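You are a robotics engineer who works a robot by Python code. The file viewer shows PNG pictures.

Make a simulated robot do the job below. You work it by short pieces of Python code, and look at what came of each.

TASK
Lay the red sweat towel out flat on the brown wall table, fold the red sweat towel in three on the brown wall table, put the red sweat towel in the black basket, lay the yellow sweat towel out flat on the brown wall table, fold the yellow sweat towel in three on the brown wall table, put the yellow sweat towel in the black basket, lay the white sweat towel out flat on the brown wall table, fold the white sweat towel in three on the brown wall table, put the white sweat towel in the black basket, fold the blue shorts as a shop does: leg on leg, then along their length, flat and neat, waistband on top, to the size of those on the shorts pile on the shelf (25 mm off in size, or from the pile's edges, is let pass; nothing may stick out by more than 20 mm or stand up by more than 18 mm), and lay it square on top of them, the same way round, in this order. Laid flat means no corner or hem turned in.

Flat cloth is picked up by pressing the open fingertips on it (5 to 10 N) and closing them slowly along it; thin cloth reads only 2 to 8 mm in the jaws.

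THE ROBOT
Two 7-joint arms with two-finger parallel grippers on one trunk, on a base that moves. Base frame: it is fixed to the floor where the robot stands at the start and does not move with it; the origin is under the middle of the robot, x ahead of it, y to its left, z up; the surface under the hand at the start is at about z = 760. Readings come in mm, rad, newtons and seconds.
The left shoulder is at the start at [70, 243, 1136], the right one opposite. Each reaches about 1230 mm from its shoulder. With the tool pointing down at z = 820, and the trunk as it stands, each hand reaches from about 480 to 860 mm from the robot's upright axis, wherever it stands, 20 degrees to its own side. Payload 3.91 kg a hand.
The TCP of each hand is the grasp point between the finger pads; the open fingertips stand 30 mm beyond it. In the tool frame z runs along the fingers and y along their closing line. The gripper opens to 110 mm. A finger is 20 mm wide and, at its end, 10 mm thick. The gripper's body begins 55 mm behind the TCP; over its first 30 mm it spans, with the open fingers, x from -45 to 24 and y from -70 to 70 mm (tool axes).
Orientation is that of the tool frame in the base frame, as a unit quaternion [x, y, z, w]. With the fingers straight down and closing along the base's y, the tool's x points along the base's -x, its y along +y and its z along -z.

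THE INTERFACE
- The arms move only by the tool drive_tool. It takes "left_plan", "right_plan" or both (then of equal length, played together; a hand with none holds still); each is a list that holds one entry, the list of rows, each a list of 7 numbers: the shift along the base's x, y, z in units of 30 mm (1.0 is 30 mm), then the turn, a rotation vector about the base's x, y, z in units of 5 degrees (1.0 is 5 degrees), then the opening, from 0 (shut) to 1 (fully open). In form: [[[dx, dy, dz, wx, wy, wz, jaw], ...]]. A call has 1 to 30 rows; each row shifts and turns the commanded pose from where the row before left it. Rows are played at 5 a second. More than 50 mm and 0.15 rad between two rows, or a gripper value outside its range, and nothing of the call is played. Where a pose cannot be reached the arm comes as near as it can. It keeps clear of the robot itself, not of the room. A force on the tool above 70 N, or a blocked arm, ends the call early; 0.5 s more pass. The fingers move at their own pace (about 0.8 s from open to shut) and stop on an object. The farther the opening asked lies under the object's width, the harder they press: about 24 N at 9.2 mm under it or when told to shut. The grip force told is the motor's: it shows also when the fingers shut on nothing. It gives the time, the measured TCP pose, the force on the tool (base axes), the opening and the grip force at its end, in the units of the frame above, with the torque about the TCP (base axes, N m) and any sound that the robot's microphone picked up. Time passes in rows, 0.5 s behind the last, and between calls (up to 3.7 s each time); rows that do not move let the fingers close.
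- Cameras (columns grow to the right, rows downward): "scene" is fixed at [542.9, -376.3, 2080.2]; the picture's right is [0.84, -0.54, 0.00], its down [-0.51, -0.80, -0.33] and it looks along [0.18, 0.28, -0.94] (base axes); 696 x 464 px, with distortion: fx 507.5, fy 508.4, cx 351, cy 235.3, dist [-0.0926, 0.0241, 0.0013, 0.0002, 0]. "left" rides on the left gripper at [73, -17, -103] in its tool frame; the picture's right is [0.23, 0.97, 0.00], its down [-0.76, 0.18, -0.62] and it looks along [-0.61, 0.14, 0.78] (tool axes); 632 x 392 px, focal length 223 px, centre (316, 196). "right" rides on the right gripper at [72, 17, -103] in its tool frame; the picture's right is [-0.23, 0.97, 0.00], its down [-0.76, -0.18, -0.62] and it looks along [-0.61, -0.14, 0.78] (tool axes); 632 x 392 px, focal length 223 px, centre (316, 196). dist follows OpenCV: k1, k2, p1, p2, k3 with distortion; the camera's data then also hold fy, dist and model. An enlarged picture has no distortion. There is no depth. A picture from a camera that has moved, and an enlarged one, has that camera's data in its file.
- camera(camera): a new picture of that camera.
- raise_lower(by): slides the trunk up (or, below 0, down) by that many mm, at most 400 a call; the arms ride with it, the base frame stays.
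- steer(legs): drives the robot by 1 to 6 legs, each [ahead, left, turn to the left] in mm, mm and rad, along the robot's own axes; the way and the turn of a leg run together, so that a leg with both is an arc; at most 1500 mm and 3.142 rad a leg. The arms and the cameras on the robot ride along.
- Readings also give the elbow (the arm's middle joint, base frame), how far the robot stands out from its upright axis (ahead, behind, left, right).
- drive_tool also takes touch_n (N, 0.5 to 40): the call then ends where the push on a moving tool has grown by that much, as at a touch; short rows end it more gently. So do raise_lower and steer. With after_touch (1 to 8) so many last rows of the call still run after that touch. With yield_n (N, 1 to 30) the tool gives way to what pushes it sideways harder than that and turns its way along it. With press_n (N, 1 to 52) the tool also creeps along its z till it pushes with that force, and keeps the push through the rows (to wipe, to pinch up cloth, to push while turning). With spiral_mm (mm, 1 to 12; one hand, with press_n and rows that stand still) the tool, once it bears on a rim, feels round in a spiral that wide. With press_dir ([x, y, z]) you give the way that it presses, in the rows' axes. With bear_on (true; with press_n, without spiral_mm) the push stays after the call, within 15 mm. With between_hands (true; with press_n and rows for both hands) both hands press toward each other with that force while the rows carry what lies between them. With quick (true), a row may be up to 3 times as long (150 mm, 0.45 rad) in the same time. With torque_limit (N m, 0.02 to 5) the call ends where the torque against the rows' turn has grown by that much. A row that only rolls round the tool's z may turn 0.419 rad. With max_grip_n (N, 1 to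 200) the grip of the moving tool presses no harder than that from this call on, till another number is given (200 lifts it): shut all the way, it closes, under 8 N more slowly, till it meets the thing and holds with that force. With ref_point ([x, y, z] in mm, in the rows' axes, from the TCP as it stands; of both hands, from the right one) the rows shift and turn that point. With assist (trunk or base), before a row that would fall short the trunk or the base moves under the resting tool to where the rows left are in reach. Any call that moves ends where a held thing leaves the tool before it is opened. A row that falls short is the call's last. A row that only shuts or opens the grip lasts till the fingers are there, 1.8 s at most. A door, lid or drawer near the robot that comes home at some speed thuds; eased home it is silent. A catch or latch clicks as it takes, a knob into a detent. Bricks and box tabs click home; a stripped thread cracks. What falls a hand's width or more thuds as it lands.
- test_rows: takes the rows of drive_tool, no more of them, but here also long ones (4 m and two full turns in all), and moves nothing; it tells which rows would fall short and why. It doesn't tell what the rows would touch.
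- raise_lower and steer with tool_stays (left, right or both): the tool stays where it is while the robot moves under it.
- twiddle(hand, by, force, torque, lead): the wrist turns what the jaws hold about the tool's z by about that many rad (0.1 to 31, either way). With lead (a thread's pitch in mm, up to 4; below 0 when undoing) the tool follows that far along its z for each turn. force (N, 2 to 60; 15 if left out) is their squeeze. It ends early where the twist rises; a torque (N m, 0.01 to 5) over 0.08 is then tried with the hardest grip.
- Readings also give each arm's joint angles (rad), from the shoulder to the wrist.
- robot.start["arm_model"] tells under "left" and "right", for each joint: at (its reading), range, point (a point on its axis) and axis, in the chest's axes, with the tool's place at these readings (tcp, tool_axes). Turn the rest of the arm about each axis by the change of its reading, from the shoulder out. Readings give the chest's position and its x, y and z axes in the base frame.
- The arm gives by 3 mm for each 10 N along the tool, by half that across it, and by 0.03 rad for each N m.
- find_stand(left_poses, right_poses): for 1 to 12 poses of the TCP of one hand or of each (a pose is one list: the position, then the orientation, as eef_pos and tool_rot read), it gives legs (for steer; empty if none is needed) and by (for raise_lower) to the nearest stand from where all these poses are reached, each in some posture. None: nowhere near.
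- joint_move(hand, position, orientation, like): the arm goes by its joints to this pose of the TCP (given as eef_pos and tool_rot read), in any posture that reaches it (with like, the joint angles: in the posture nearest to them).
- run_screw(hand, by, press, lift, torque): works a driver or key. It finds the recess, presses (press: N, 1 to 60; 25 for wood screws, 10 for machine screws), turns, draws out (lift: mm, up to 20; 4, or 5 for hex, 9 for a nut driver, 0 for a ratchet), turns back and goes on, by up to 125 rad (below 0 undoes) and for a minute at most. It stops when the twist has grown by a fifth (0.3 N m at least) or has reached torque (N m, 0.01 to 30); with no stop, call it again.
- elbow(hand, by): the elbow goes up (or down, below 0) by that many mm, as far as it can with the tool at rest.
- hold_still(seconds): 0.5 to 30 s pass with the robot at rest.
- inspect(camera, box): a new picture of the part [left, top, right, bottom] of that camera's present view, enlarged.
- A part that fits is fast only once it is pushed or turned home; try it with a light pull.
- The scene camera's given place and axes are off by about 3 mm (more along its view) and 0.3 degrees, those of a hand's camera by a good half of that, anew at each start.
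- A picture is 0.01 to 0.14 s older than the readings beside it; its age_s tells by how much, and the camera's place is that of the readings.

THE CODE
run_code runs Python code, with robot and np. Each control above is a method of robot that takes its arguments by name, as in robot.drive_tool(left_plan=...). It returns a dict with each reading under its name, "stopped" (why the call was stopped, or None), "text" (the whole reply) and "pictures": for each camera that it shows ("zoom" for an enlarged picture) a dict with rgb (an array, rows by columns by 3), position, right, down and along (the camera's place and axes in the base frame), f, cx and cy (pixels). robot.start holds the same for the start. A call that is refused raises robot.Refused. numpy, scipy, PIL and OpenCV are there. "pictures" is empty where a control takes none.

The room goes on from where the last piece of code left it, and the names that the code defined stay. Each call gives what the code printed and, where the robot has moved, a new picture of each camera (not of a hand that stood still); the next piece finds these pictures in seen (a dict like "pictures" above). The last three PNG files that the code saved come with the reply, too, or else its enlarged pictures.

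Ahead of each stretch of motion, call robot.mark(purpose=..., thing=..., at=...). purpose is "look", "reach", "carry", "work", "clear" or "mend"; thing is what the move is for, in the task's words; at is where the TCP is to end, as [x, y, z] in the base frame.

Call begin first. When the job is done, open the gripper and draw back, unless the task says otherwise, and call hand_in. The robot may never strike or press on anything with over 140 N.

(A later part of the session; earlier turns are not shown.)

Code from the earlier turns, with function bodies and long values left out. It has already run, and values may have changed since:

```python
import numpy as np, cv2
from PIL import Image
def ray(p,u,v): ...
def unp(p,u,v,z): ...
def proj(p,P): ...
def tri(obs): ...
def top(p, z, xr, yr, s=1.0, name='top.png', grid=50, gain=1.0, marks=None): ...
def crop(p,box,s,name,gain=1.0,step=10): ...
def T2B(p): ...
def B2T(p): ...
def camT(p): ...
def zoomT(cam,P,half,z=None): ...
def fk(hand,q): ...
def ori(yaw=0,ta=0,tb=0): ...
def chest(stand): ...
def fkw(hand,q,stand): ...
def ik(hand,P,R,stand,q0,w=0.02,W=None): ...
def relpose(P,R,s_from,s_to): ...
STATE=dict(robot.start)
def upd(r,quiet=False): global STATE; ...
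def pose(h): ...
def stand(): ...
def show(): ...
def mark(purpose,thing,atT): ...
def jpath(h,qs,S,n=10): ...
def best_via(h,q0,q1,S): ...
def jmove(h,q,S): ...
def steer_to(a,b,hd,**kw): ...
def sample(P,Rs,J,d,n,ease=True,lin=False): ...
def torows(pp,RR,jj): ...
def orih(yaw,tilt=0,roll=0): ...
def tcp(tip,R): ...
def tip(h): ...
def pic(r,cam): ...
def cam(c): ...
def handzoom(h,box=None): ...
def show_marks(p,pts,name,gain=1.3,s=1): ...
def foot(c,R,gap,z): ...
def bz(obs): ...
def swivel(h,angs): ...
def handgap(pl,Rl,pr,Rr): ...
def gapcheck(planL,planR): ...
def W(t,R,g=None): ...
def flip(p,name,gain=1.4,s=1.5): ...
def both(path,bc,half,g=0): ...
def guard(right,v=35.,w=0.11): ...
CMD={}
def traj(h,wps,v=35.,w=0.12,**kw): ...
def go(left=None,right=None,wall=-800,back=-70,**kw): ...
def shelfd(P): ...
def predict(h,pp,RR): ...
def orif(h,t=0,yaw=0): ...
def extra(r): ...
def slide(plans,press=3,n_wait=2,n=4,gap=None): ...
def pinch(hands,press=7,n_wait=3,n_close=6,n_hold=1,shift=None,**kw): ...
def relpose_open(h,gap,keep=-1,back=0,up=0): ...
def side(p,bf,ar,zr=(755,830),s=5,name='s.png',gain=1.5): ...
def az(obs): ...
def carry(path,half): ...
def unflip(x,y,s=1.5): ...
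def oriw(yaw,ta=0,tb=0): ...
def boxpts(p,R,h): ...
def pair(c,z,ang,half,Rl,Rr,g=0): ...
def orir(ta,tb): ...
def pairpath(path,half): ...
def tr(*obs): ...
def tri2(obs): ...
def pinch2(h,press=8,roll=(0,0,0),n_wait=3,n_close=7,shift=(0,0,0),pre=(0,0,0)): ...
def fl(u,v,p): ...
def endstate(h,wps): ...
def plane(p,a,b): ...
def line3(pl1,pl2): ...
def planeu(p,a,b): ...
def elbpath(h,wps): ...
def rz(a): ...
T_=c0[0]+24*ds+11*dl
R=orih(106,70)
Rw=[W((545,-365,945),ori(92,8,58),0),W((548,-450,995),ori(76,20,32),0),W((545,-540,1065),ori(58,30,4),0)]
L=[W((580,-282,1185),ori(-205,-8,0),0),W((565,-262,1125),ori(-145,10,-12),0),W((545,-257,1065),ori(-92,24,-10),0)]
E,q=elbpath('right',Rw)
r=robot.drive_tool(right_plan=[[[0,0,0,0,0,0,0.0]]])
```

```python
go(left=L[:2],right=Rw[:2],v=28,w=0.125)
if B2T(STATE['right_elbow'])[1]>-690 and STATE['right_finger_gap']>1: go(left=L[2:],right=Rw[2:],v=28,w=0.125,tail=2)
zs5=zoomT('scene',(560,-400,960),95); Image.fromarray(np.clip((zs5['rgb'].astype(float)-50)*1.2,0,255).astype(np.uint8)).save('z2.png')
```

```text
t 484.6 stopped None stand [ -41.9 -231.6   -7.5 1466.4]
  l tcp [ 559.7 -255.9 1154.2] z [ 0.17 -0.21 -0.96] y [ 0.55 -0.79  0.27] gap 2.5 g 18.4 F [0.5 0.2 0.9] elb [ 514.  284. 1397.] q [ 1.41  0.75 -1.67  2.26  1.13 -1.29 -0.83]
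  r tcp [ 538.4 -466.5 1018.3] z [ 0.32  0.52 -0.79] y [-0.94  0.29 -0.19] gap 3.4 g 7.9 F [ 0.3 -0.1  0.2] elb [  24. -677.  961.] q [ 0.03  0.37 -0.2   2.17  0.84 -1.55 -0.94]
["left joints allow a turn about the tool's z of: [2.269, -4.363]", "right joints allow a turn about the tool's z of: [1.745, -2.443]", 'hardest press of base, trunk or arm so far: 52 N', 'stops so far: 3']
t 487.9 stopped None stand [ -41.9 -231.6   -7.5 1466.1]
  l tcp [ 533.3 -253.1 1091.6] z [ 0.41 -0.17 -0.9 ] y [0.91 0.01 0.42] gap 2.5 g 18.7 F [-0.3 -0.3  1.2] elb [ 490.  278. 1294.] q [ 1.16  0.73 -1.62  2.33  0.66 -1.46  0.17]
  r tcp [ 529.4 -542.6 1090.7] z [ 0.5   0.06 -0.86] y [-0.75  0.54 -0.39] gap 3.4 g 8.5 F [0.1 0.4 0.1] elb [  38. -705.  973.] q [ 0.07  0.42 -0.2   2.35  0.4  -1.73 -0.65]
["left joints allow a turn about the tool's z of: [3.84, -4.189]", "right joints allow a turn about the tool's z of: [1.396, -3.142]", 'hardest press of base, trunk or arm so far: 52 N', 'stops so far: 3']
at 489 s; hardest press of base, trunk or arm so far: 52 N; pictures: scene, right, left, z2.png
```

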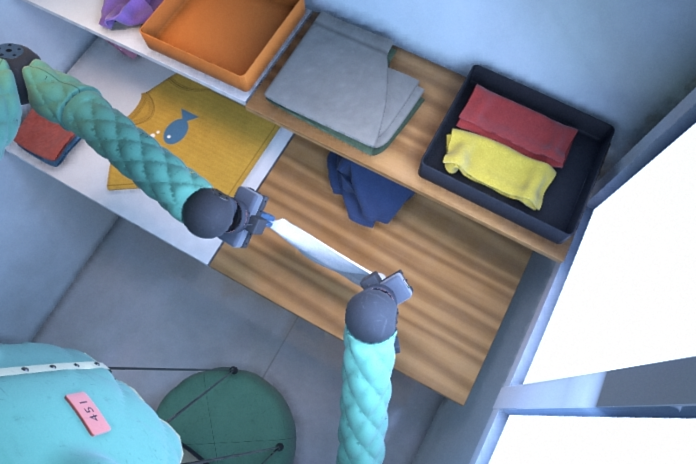

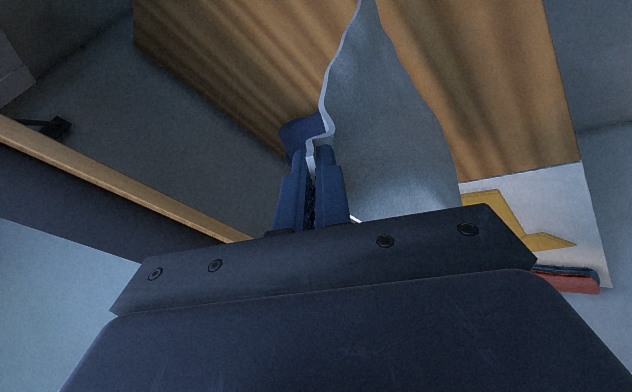

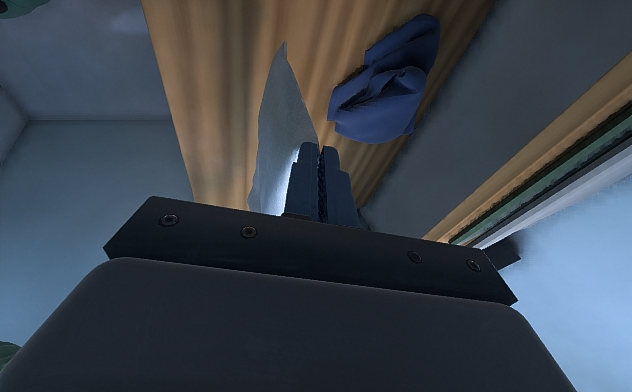

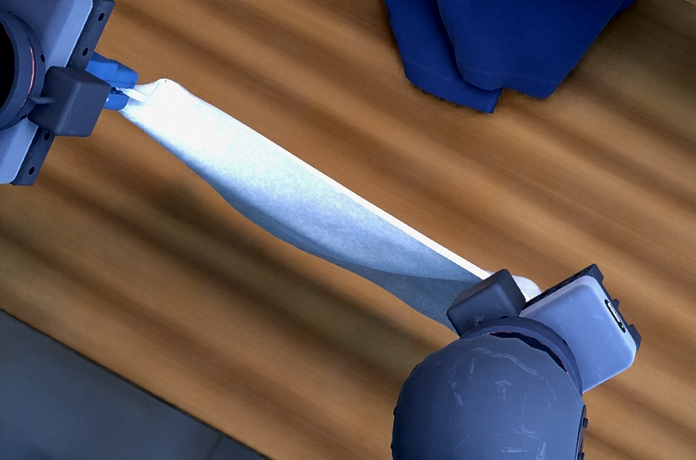

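```python
def lay(path,bl,br,yr=58):
    return [W((a,bl,z),ori(-90,t,-6),0) for a,z,t in path],[W((a,br,z),ori(yr,t,2),0) for a,z,t in path]
path=[(480,1035,22),(448,1005,17),(462,984,16),(530,922,14),(610,846,11),(668,792,8),(686,776,7)]
L,Rw=lay(path,-252,-538)
go(left=L,right=Rw,dry=True,v=24,w=0.1)
E,q=elbpath('right',Rw); print(E.round().T,q.round(2))
```

```text
right arm reaches b -772 elbow a [ 13. -11. -35. -24.  -5.  15.  36.  57.  79. 104. 130. 159.]
left q min [ 1.    0.57 -1.69  1.57  0.64 -1.54 -0.27] max [ 1.15  0.76 -1.62  2.39  0.96 -1.04  0.26] err [0. 0.] elbow end [ 490.  207. 1207.] arm-shelf gap 72 lowest body z 850
right q min [-0.08  0.29 -0.37  1.52  0.38 -1.84 -0.81] max [ 0.29  0.47 -0.17  2.39  0.44 -1.56 -0.63] err [0. 0.] elbow end [ 159. -646.  975.] arm-shelf gap 73 lowest body z 853
rows 21
every row is in reach
[[  40.    8.  -24.  -29.   -9.   15.   40.   66.   94.  125.  159.]
 [-702. -714. -717. -714. -707. -698. -689. -680. -669. -658. -645.]
 [ 972.  976.  978.  977.  973.  969.  967.  966.  966.  969.  975.]] [ 0.29  0.29 -0.36  1.52  0.38 -1.56 -0.81]
at 489 s; hardest press of base, trunk or arm so far: 52 N; pictures: scene
```

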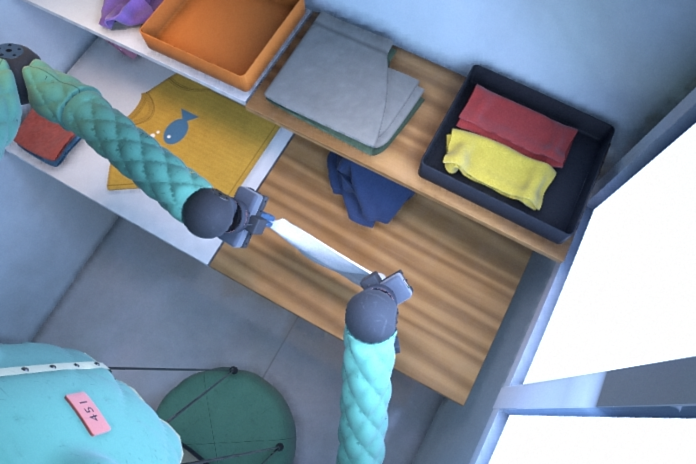

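```python
path=[(485,1035,26),(450,1008,23),(462,986,22),(530,922,18),(610,846,13),(668,792,9),(686,777,7)]
L,Rw=lay(path,-230,-516,50)
E,q=elbpath('right',Rw[:2]); print(E.round().T,q.round(2))
mark('carry','white sweat towel',(682,-373,807))
go(left=L[:2],right=Rw[:2],v=22,w=0.1,back=-90)
if B2T(STATE['right_elbow'])[1]>-735:
    go(left=L[2:],right=Rw[2:],v=24,w=0.1,tail=1,back=-90)
zs5=zoomT('scene',(590,-380,765),95); top(zs5,765,(420,780),(-600,-160),s=2.2,name='t1.png',grid=20,gain=0.95);
```

```text
[[  40.   29.   22.   14.    5.   -4.  -14.  -25.  -35.  -46.  -57.]
 [-702. -703. -697. -692. -687. -683. -679. -679. -679. -680. -680.]
 [ 972.  972.  969.  967.  964.  963.  961.  962.  962.  963.  965.]] [-0.13  0.4  -0.19  2.42  0.32 -1.76 -0.54]
t 491.4 stopped None stand [ -41.9 -231.6   -7.5 1466. ]
  l tcp [ 438.4 -227.4 1036.3] z [ 0.4  -0.1  -0.91] y [0.92 0.02 0.4 ] gap 2.5 g 18.4 F [ 0.1 -1.4  1.1] elb [ 469.  278. 1248.] q [ 1.05  0.73 -1.73  2.43  0.5  -1.57  0.31]
  r tcp [ 437.9 -517.8 1035.3] z [ 0.39  0.03 -0.92] y [-0.71  0.64 -0.28] gap 3.4 g 8.2 F [0.1 1.4 0. ] elb [ -55. -679.  963.] q [-0.12  0.4  -0.22  2.43  0.3  -1.77 -0.52]
["left joints allow a turn about the tool's z of: [4.014, -4.189]", "right joints allow a turn about the tool's z of: [1.222, -3.316]", 'hardest press of base, trunk or arm so far: 52 N', 'stops so far: 3']
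t 496.3 stopped None stand [ -41.9 -231.6   -7.5 1466.4]
  l tcp [ 682.6 -227.2  806.8] z [ 0.12 -0.1  -0.99] y [0.99 0.01 0.12] gap 2.5 g 18.9 F [ 0.4 -0.5  1.4] elb [ 488.  218. 1218.] q [ 1.02  0.6  -1.72  1.62  0.94 -1.03 -0.22]
  r tcp [ 683.  -517.3  805.9] z [ 0.12  0.03 -0.99] y [-0.76  0.64 -0.07] gap 3.4 g 8.0 F [-0.   0.6  0.3] elb [ 155. -619.  966.] q [ 0.27  0.24 -0.36  1.55  0.31 -1.58 -0.66]
["left joints allow a turn about the tool's z of: [3.142, -4.189]", "right joints allow a turn about the tool's z of: [1.571, -2.793]", 'hardest press of base, trunk or arm so far: 52 N', 'stops so far: 3']
at 496 s; hardest press of base, trunk or arm so far: 52 N; pictures: scene, right, left, t1.png
```

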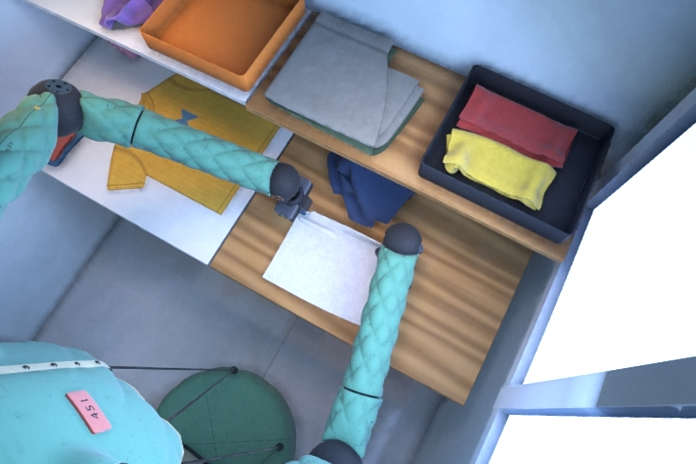

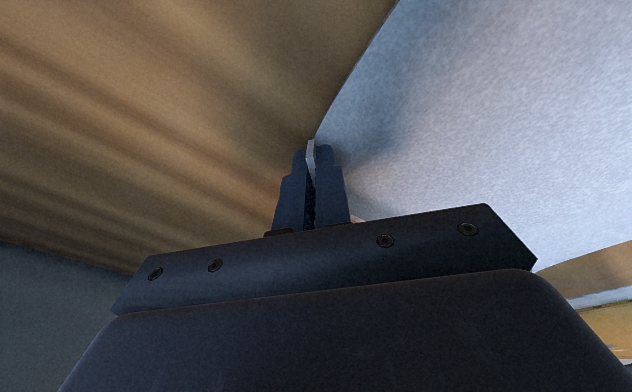

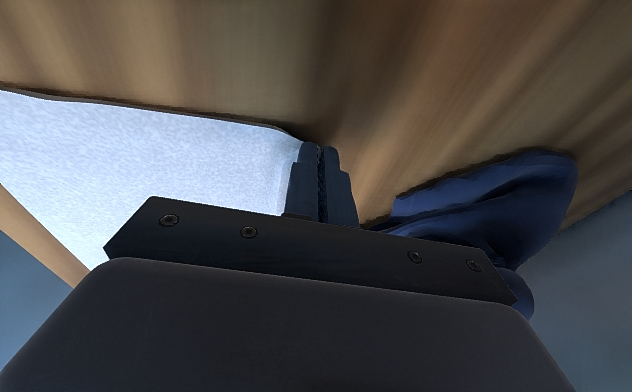

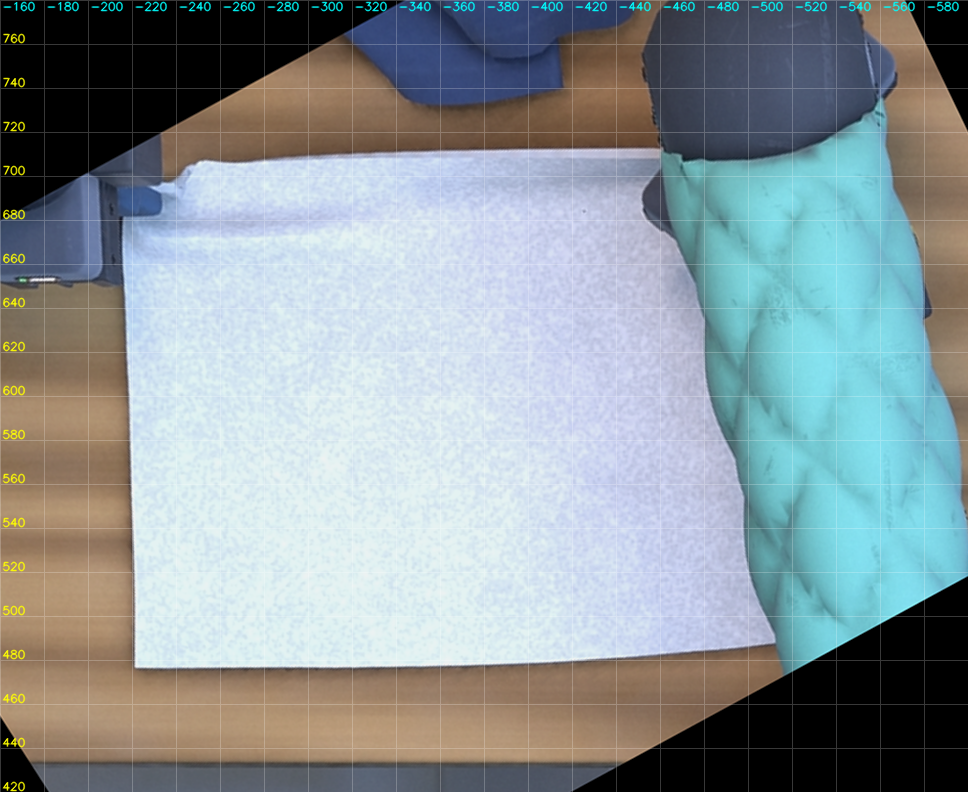

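```python
mark('clear','white sweat towel',(700,-373,850))
pl_=relpose_open('left',48,keep=-1,up=-2); pr_=relpose_open('right',48,keep=+1,up=-2)
up=lambda w,d,dx=0: (w[0]+np.array([dx,0,d]),w[1],w[2])
go(left=[pl_,up(pl_,14,2),up(pl_,45)],right=[pr_,up(pr_,14,2),up(pr_,45)],v=8,tail=1)
zs5=zoomT('scene',(600,-380,765),100); top(zs5,765,(420,780),(-600,-160),s=2.2,name='t1.png',grid=20,gain=0.95);
```

```text
t 499.0 stopped None stand [ -41.9 -231.6   -7.5 1466.3]
  l tcp [ 705.4 -226.6  852. ] z [ 0.12 -0.11 -0.99] y [0.99 0.   0.12] gap 47.6 g 0.0 F [0.9 0.1 0.6] elb [ 496.  226. 1240.] q [ 1.07  0.62 -1.68  1.65  1.   -1.07 -0.26]
  r tcp [ 699.8 -532.1  850.3] z [ 0.12  0.03 -0.99] y [-0.76  0.64 -0.07] gap 47.6 g 0.1 F [-0.  -0.1  0.3] elb [ 174. -627.  975.] q [ 0.31  0.24 -0.34  1.58  0.34 -1.66 -0.67]
["left joints allow a turn about the tool's z of: [2.967, -4.189]", "right joints allow a turn about the tool's z of: [1.571, -2.793]", 'hardest press of base, trunk or arm so far: 52 N', 'stops so far: 3']
at 499 s; hardest press of base, trunk or arm so far: 52 N; pictures: scene, right, left, t1.png
```

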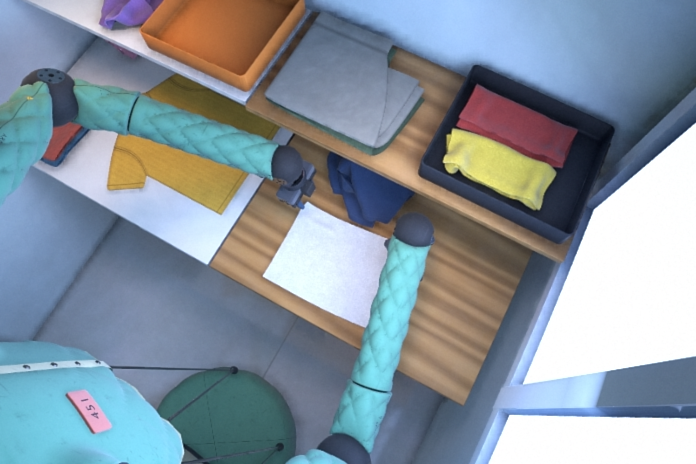

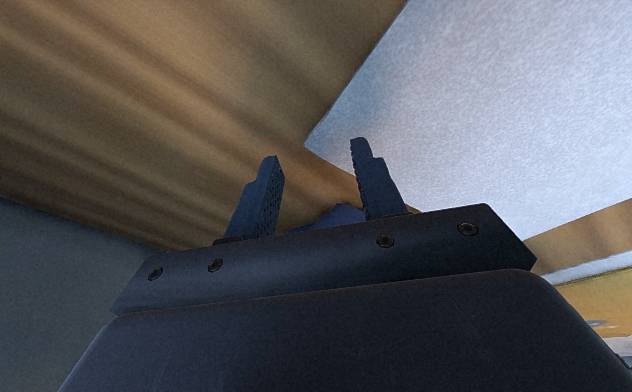

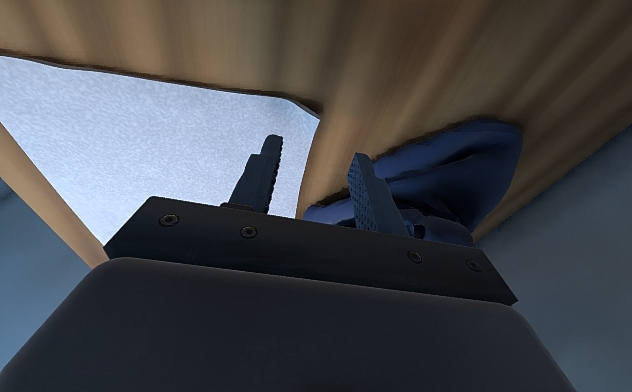

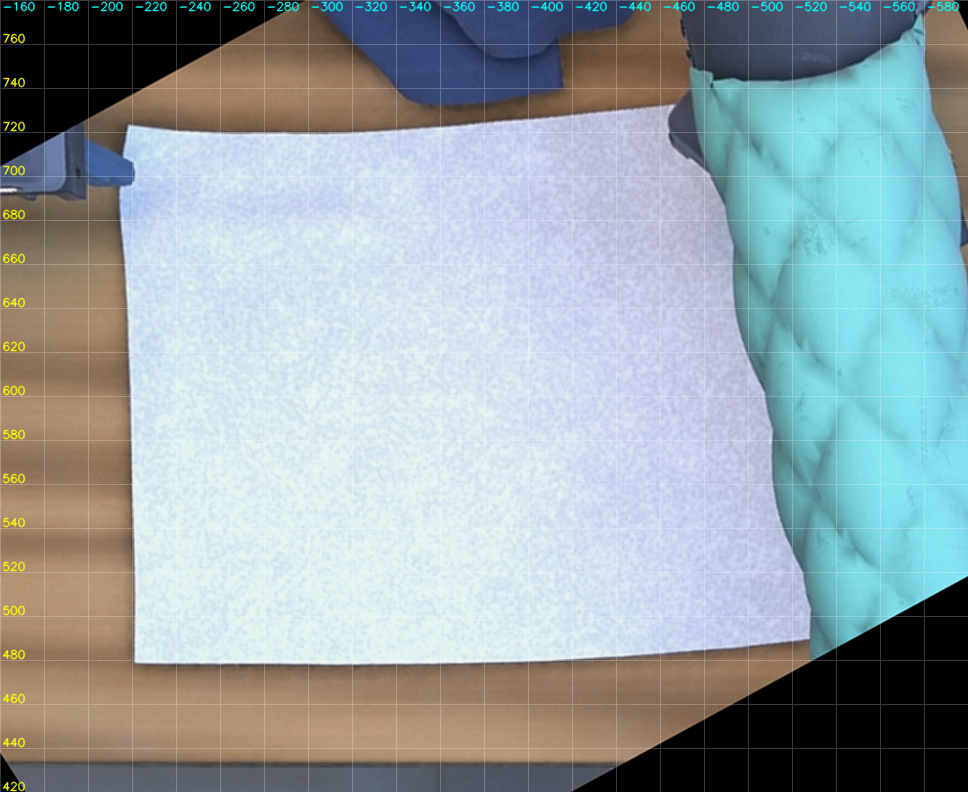

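```python
pr=cam('right'); FR=unp(pr,304,146,766); print('far right',FR.round(1),unp(pr,408,0,765).round(1))
L=[W((705,-310,830),ori(-62,10,-5),44),W((712,-430,822),ori(-22,12,-2),42),W((719,-495,796),orir(12,0),42)]
Rw=[W((630,-520,826),ori(34,7,1),44),W((545,-510,818),ori(12,6,0),42),W((508,-506,796),orir(6,0),42)]
go(left=L,right=Rw,dry=True,v=35,w=0.125); gapcheck(L,Rw)
```

```text
far right [ 730.9 -527.3  766. ] [ 609.3 -535.6  765. ]
right arm reaches b -674 elbow a [144. 113.  84.  56.  29.   4. -21.]
left q min [ 0.86  0.09 -1.68  1.21  0.68 -1.34 -0.24] max [ 1.06  0.61 -1.4   1.61  1.01 -1.07  1.29] err [0. 0.] elbow end [ 476.  -41. 1120.] arm-shelf gap 26 lowest body z 874
right q min [-0.1   0.08 -0.32  1.58  0.06 -1.76 -0.66] max [ 0.3   0.25 -0.13  1.94  0.34 -1.66  0.02] err [0. 0.] elbow end [ -21. -514.  925.] arm-shelf gap 35 lowest body z 878
rows 15
every row is in reach
hand gaps [164, 142, 124, 106, 87, 74, 59, 47, 44, 36, 27, 18, 10, 3, 15]
at 499 s; hardest press of base, trunk or arm so far: 52 N; pictures: scene
```

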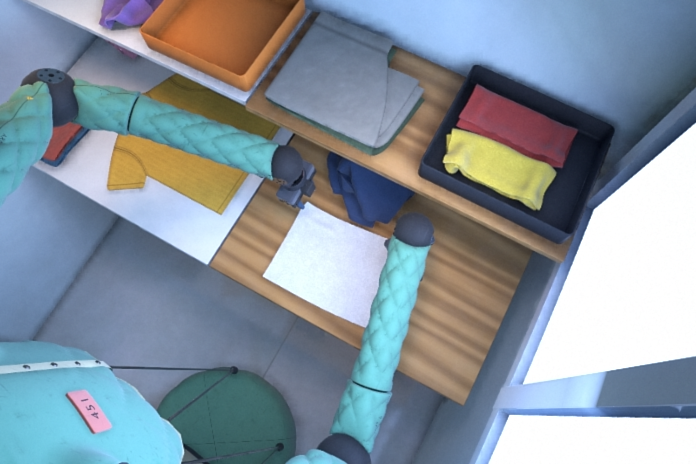

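```python
L=[W((703,-290,830),ori(-64,9,-5),44),W((708,-400,822),ori(-26,9,-2),42),W((716,-496,796),orir(8,0),42)]
Rw=[W((600,-520,826),ori(30,8,1),44),W((520,-510,815),ori(8,8,0),42),W((505,-507,796),orir(8,0),42)]
go(left=L,right=Rw,dry=True,v=35,w=0.125); gapcheck(L,Rw)
mark('reach','white sweat towel',(606,-501,826))
go(left=L,right=Rw,v=35,w=0.125,tail=1)
pl=handzoom('left',(166,20,466,206)); pr=handzoom('right',(166,20,466,206))
top(pl,765,(660,760),(-560,-440),s=5,name='t1.png',grid=10,gain=1.0); top(pr,765,(460,560),(-570,-450),s=5,name='t2.png',grid=10,gain=1.0);
```

```text
right arm reaches b -676 elbow a [136.  99.  66.  35.   7. -15. -32.]
left q min [ 0.88  0.08 -1.68  1.18  0.76 -1.35 -0.24] max [ 1.06  0.61 -1.41  1.62  1.01 -1.07  1.26] err [0. 0.] elbow end [ 481.  -46. 1127.] arm-shelf gap 26 lowest body z 877
right q min [-0.12  0.07 -0.32  1.59  0.06 -1.73 -0.65] max [ 0.29  0.25 -0.12  1.96  0.34 -1.66  0.01] err [0. 0.] elbow end [ -32. -512.  926.] arm-shelf gap 40 lowest body z 877
rows 15
every row is in reach
hand gaps [164, 147, 134, 124, 112, 103, 94, 93, 89, 79, 71, 53, 31, 22, 29]
t 503.3 stopped None stand [ -41.9 -231.6   -7.5 1466.1]
  l tcp [ 713.1 -496.1  825.2] z [ 0.13  0.   -0.99] y [0. 1. 0.] gap 41.4 g 0.0 F [0.8 0.4 0.7] elb [ 486.  -43. 1133.] q [ 0.9   0.1  -1.42  1.2   0.78 -1.35  1.26]
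  r tcp [ 500.5 -507.   825.5] z [ 0.14 -0.   -0.99] y [-0.  1. -0.] gap 41.7 g 0.1 F [0.1 0.  0.5] elb [ -31. -516.  926.] q [-0.11  0.08 -0.14  1.96  0.06 -1.69  0.03]
["left joints allow a turn about the tool's z of: [4.363, -2.094]", "right joints allow a turn about the tool's z of: [0.524, -4.712]", 'hardest press of base, trunk or arm so far: 52 N', 'stops so far: 3']
at 503 s; hardest press of base, trunk or arm so far: 52 N; pictures: scene, right, left, t1.png, t2.png
```

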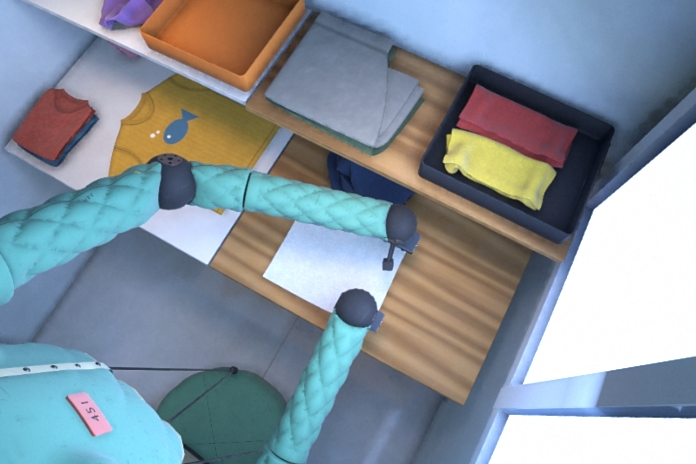

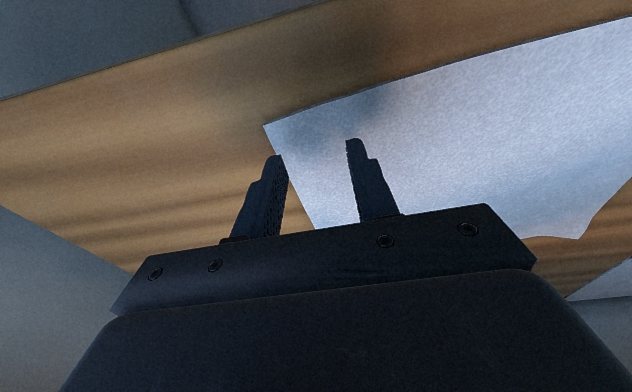

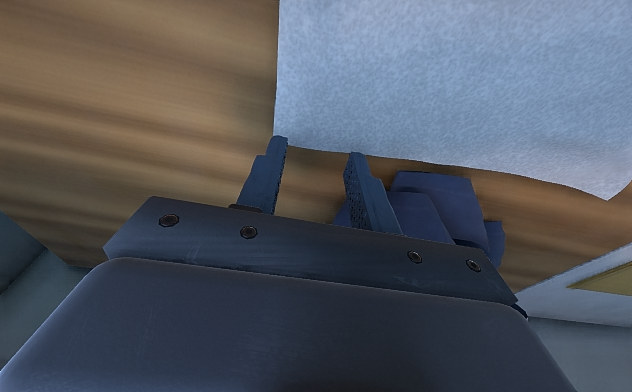

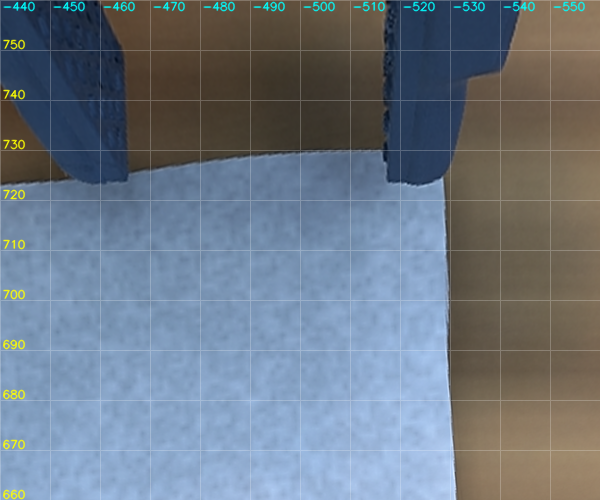

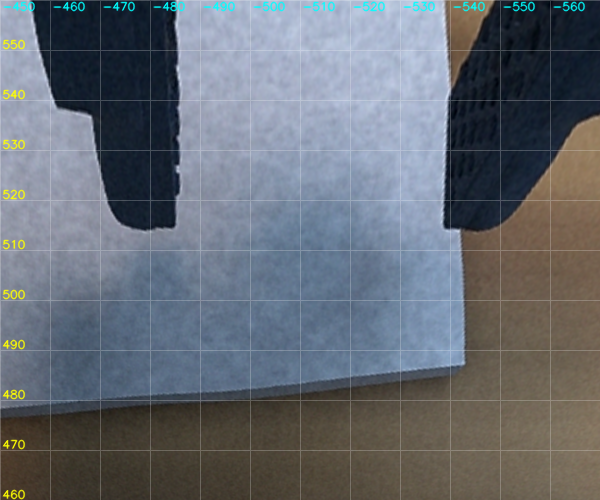

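```python
R=orir(8,0)
go(left=[W((713,-499,778),R,42),W((713,-499,768),R,42)],right=[W((504,-512,778),R,42),W((504,-512,768),R,42)],v=10,quiet=True)
pinch(['left','right'],press=8,shift=(0,14,0),n_close=7)
for h in ('left','right'):
    z=handzoom(h); Image.fromarray(np.clip(z['rgb']*1.2,0,255).astype(np.uint8)).save('z%s.png'%h)
show()
```

```text
["left joints allow a turn about the tool's z of: [4.363, -2.094]", "right joints allow a turn about the tool's z of: [0.524, -4.712]", 'hardest press of base, trunk or arm so far: 52 N', 'stops so far: 3']
left tip [ 714.  -487.   764.8] gap 6.7 F [-0.2 -2.5  8.8]
right tip [ 504.1 -497.9  764.4] gap 4.8 F [ 0.8 -2.7  8.6]
t 507.2 stopped None stand [ -41.9 -231.6   -7.5 1466.2]
  l tcp [ 709.8 -487.   794.5] z [ 0.14  0.   -0.99] y [0. 1. 0.] gap 6.7 g 2.9 F [-0.2 -2.5  8.8] elb [ 475.  -42. 1120.] q [ 0.87  0.1  -1.42  1.16  0.75 -1.31  1.25]
  r tcp [ 500.1 -497.9  794.1] z [ 0.14  0.   -0.99] y [-0.  1. -0.] gap 4.8 g 20.5 F [ 0.8 -2.7  8.6] elb [ -35. -511.  926.] q [-0.12  0.07 -0.15  1.9   0.04 -1.62  0.03]
at 507 s; hardest press of base, trunk or arm so far: 52 N; pictures: scene, right, left, zleft.png, zright.png
```

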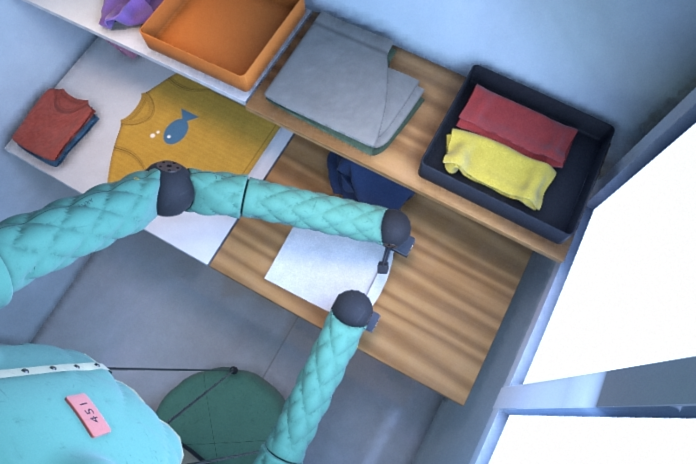

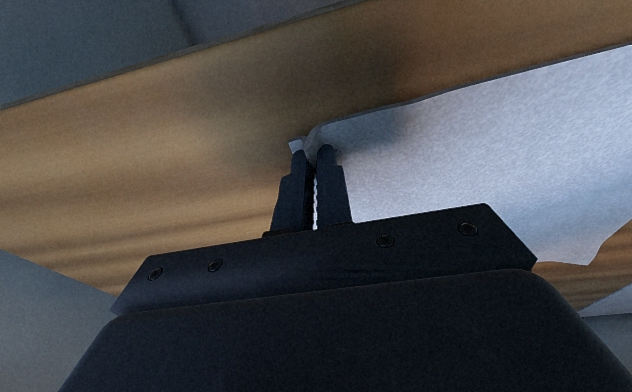

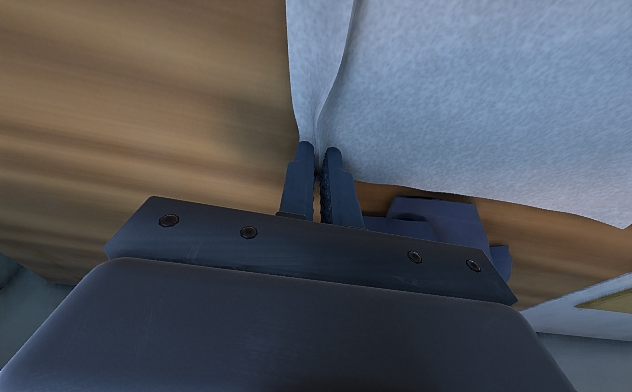

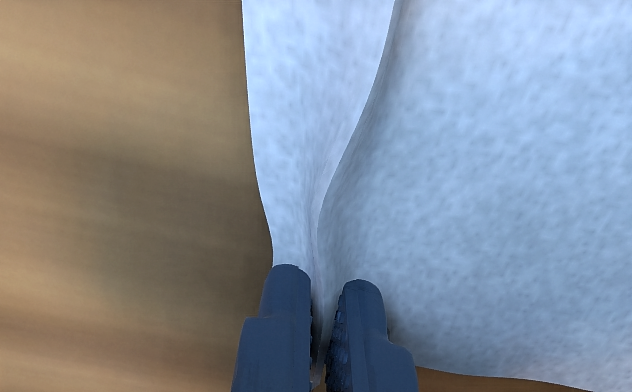

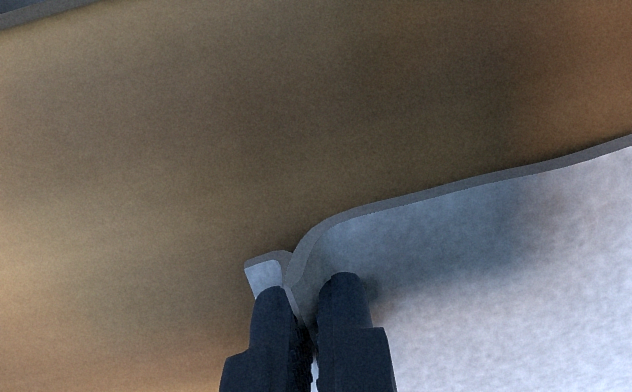

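```python
r=robot.camera(camera='left'); print({k:v for k,v in r.items() if 'gap' in k or 'grasp' in k or k=='t'}); print(r['text'][:400])
```

```text
{}
taken
at 507 s; hardest press of base, trunk or arm so far: 52 N; pictures: none, as the robot has not moved
```

```python
mark('work','white sweat towel',(598,-351,812))
go(left=[W((714,-487,766),R,0),W((713.5,-486,770),R,0)],right=[W((504,-498,766),R,0),W((503.5,-497,770),R,0)],n=3,ease=False)
```

```text
t 508.1 stopped None stand [ -41.9 -231.6   -7.5 1466. ]
  l tcp [ 709.4 -483.8  796.6] z [ 0.14  0.   -0.99] y [-0.01  1.    0.  ] gap 6.7 g 2.6 F [ 0.6 -0.2  1.1] elb [ 475.  -37. 1119.] q [ 0.87  0.1  -1.42  1.18  0.75 -1.32  1.26]
  r tcp [ 499.1 -496.2  796.7] z [ 0.14  0.   -0.99] y [-0.  1.  0.] gap 4.8 g 19.8 F [ 0.3 -0.3  0.5] elb [ -36. -510.  925.] q [-0.12  0.07 -0.15  1.91  0.04 -1.63  0.04]
["left joints allow a turn about the tool's z of: [4.363, -2.269]", "right joints allow a turn about the tool's z of: [0.524, -4.712]", 'hardest press of base, trunk or arm so far: 52 N', 'stops so far: 3']
at 508 s; hardest press of base, trunk or arm so far: 52 N; pictures: scene
```

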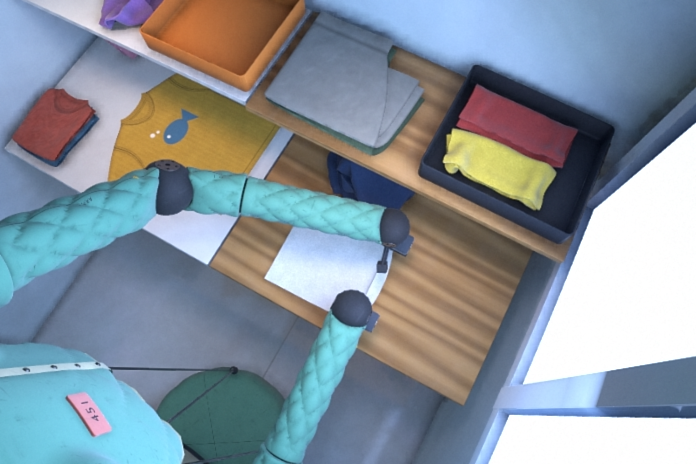

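```python
r=robot.drive_tool(left_plan=[[[0,0,0,0,0,0,0.0]]*2],max_grip_n=24); upd(r,True); show(); extra(r)
```

```text
t 508.6 stopped None stand [ -41.9 -231.6   -7.5 1466.1]
  l tcp [ 709.3 -484.   796.5] z [ 0.14  0.   -0.99] y [-0.01  1.    0.  ] gap 6.7 g 1.8 F [ 0.5 -0.3  1.1] elb [ 475.  -37. 1120.] q [ 0.87  0.1  -1.42  1.18  0.75 -1.32  1.26]
  r tcp [ 499.1 -496.4  796.8] z [ 0.14  0.   -0.99] y [-0.  1.  0.] gap 4.8 g 20.8 F [ 0.2 -0.3  0.5] elb [ -36. -510.  925.] q [-0.12  0.07 -0.15  1.91  0.04 -1.63  0.03]
at 509 s; hardest press of base, trunk or arm so far: 52 N; pictures: scene
```

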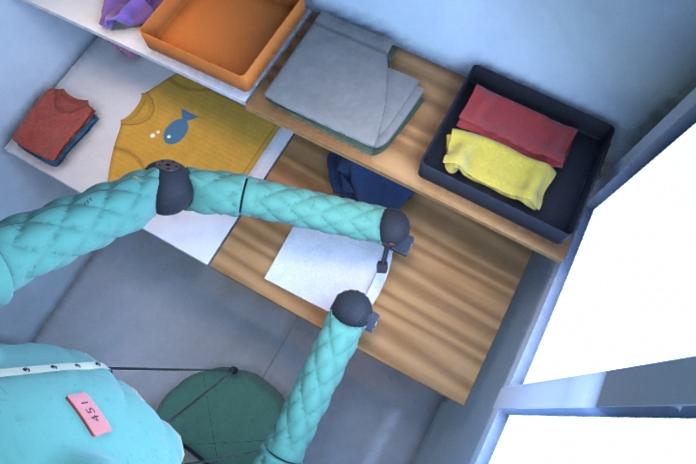

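```python
r=robot.drive_tool(left_plan=[[[0,0,0,0,0,0,0.0],[0,0,0,0,0,0,4.5/110],[0,0,0,0,0,0,4.5/110],[0,0,0,0,0,0,0.0],[0,0,0,0,0,0,0.0],[0,0,0,0,0,0,0.0]]],max_grip_n=200,press_n=5,press_dir=[0,0,-1]); upd(r,True); CMD['left']=None; show(); extra(r)
z=handzoom('left'); Image.fromarray(np.clip(z['rgb']*1.2,0,255).astype(np.uint8)).save('z1.png')
```

```text
t 510.6 stopped None stand [ -41.9 -231.6   -7.5 1466.1]
  l tcp [ 709.4 -484.3  794.8] z [ 0.14  0.   -0.99] y [-0.01  1.    0.  ] gap 4.8 g 17.7 F [ 0.1 -0.8  4.4] elb [ 474.  -39. 1119.] q [ 0.87  0.1  -1.42  1.17  0.75 -1.31  1.25]
  r tcp [ 499.1 -496.4  796.7] z [ 0.14  0.   -0.99] y [-0.  1.  0.] gap 4.8 g 20.7 F [ 0.3 -0.3  0.5] elb [ -36. -510.  925.] q [-0.12  0.07 -0.15  1.91  0.04 -1.63  0.03]
at 511 s; hardest press of base, trunk or arm so far: 52 N; pictures: scene, z1.png
```

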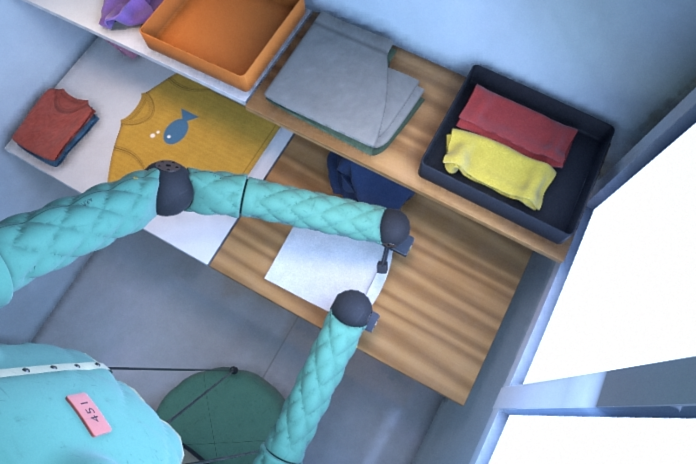

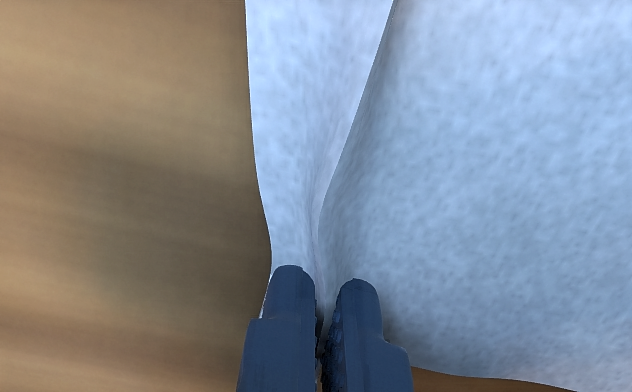

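```python
def arc(a0,a1,b0,sg,ta=8,end=113,zend=790):
    P=[(2,771,0),(14,790,9),(33,806,15),(57,817,23),(end-22,808,37),(end,zend,47)]
    return [W((a0+(a1-a0)*d/end,b0+sg*d,z),orir(ta,-sg*r),0) for d,z,r in P]
L=arc(713.5,707,-485,1); Rw=arc(503.5,497,-497,1)
go(left=L,right=Rw,dry=True,v=15,w=0.09)
go(left=L,right=Rw,v=15,w=0.09,tail=1,back=-85)
zs=zoomT('scene',(600,-380,765),85); top(zs,772,(440,760),(-500,-190),s=3,name='t2.png',grid=20,gain=0.9)
z=handzoom('right',(226,70,426,190)); Image.fromarray(np.clip(z['rgb']*1.4,0,255).astype(np.uint8)).save('z.png')
```

```text
right arm reaches b -563 elbow a [-35. -28. -20. -11.  -2.   8.  19.]
left q min [ 0.61  0.09 -1.42  1.17  0.75 -1.32  0.78] max [ 0.86  0.49 -1.16  1.49  1.24 -0.62  1.25] err [0. 0.] elbow end [ 382.  184. 1070.] arm-shelf gap 40 lowest body z 800
right q min [-0.13  0.03 -0.66  1.71 -0.82 -1.89  0.03] max [-0.02  0.07 -0.14  1.95  0.05 -1.64  0.28] err [0. 0.] elbow end [  19. -474.  924.] arm-shelf gap 228 lowest body z 800
rows 13
every row is in reach
t 514.5 stopped None stand [ -41.9 -231.6   -7.5 1465.9]
  l tcp [ 702.4 -350.9  807.4] z [ 0.14 -0.72 -0.68] y [ 0.    0.68 -0.73] gap 4.5 g 17.5 F [ 0.5 -0.4  1.1] elb [ 380.  181. 1069.] q [ 0.61  0.49 -1.15  1.46  1.23 -0.63  0.78]
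  r tcp [ 492.6 -362.   807. ] z [ 0.14 -0.72 -0.68] y [ 0.    0.69 -0.73] gap 4.5 g 20.0 F [ 0.4 -0.1  0.3] elb [  -7. -421.  927.] q [-0.08 -0.08 -0.54  1.7  -0.94 -1.78  0.2 ]
["left joints allow a turn about the tool's z of: [3.84, -2.618]", "right joints allow a turn about the tool's z of: [0.175, -3.316]", 'hardest press of base, trunk or arm so far: 52 N', 'stops so far: 3']
at 514 s; hardest press of base, trunk or arm so far: 52 N; pictures: scene, right, left, t2.png, z.png
```

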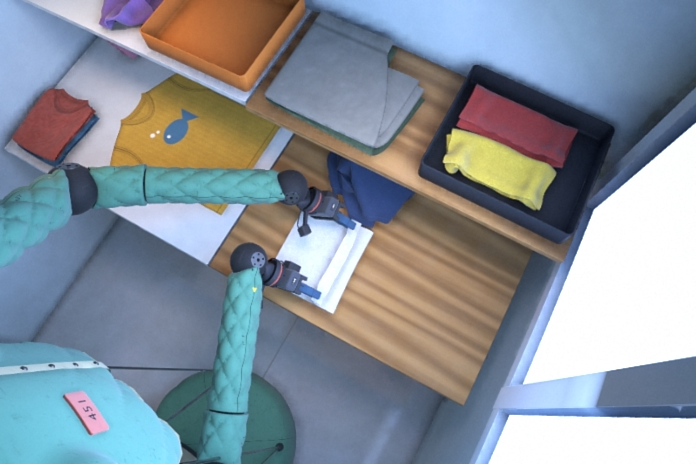

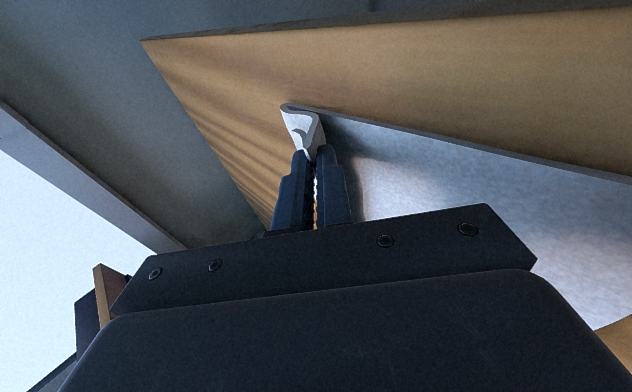

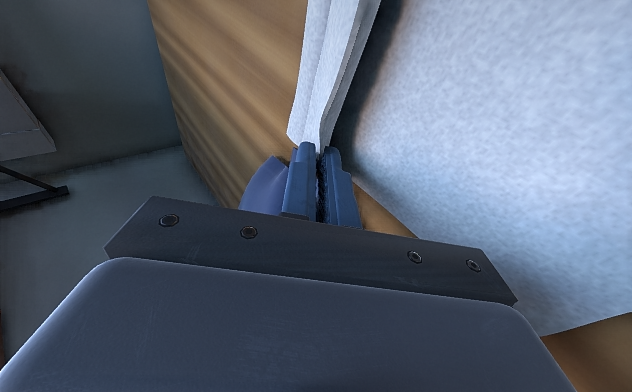

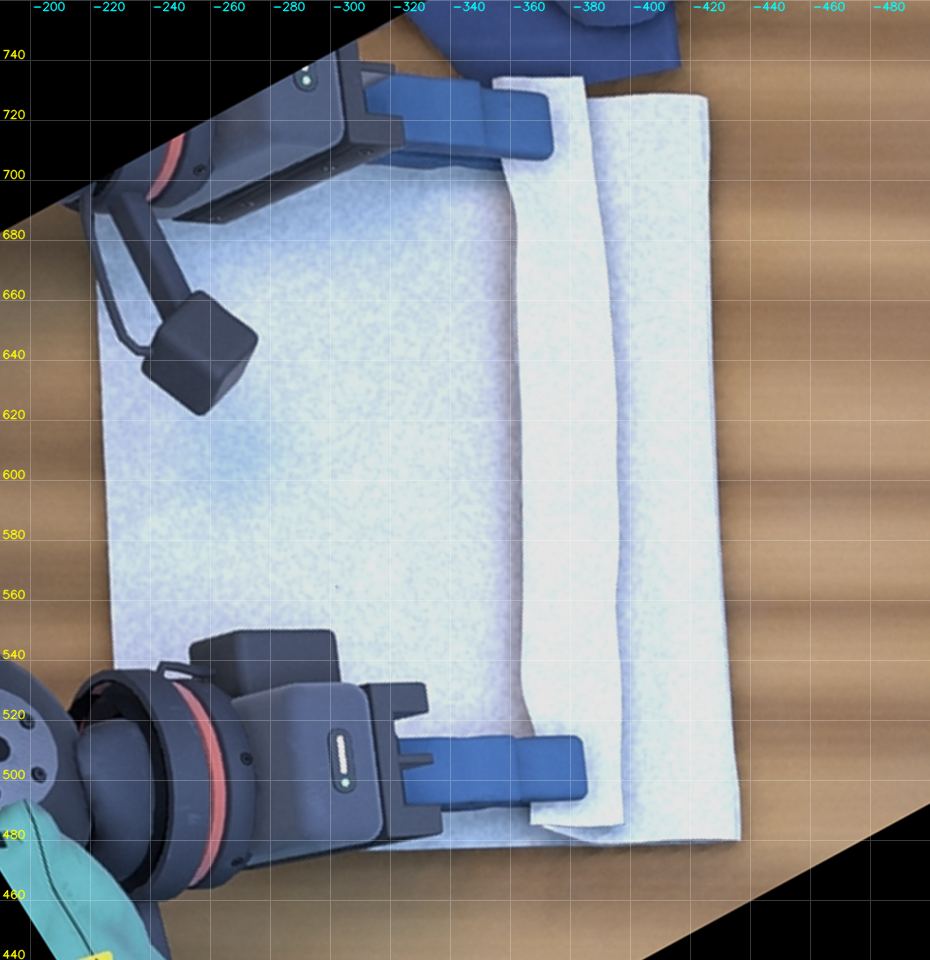

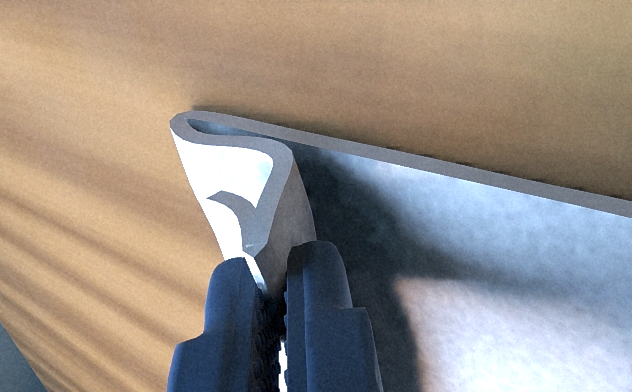

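```python
mark('clear','white sweat towel',(598,-325,850))
def relfold(h,sg,ta=8,gap=40):
    p,R=CMD[h] if CMD.get(h) is not None else pose(h)
    po=p-sg*R[:,1]*(gap-4)/2
    return [(po,R,gap),(po+np.array([0,sg*14,10]),R,gap),(po+np.array([0,sg*30,34]),orir(ta,-sg*36),42)]
wl,wr=relfold('left',1),relfold('right',1)
go(left=wl,right=wr,v=8,w=0.09,back=-85,quiet=True)
L=[W((706,-290,822),orir(8,-14),42),W((706,-253,797),orir(8,0),42)]
Rw=[W((495,-297,822),orir(8,-14),42),W((495,-258,797),orir(8,0),42)]
go(left=L,right=Rw,dry=True,v=30,w=0.12)
zs=zoomT('scene',(600,-380,765),85); top(zs,770,(440,760),(-500,-190),s=3,name='t2.png',grid=20,gain=0.9);
```

```text
["left joints allow a turn about the tool's z of: [6.283, -2.618]", "right joints allow a turn about the tool's z of: [0.0, -3.316]", 'hardest press of base, trunk or arm so far: 52 N', 'stops so far: 3']
right arm reaches b -447 elbow a [-15. -20. -26. -30. -36. -41.]
left q min [ 0.69  0.51 -1.37  1.56  0.78 -1.33  1.06] max [ 0.81  0.54 -1.2   1.61  1.01 -0.86  1.21] err [0. 0.] elbow end [ 449.  185. 1136.] arm-shelf gap 34 lowest body z 865
right q min [-0.18 -0.25 -0.51  1.85 -0.77 -1.82  0.12] max [-0.1  -0.11 -0.35  1.9  -0.32 -1.64  0.14] err [0. 0.] elbow end [ -41. -329.  947.] arm-shelf gap 231 lowest body z 865
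rows 8
every row is in reach
at 518 s; hardest press of base, trunk or arm so far: 52 N; pictures: scene, right, left, t2.png
```

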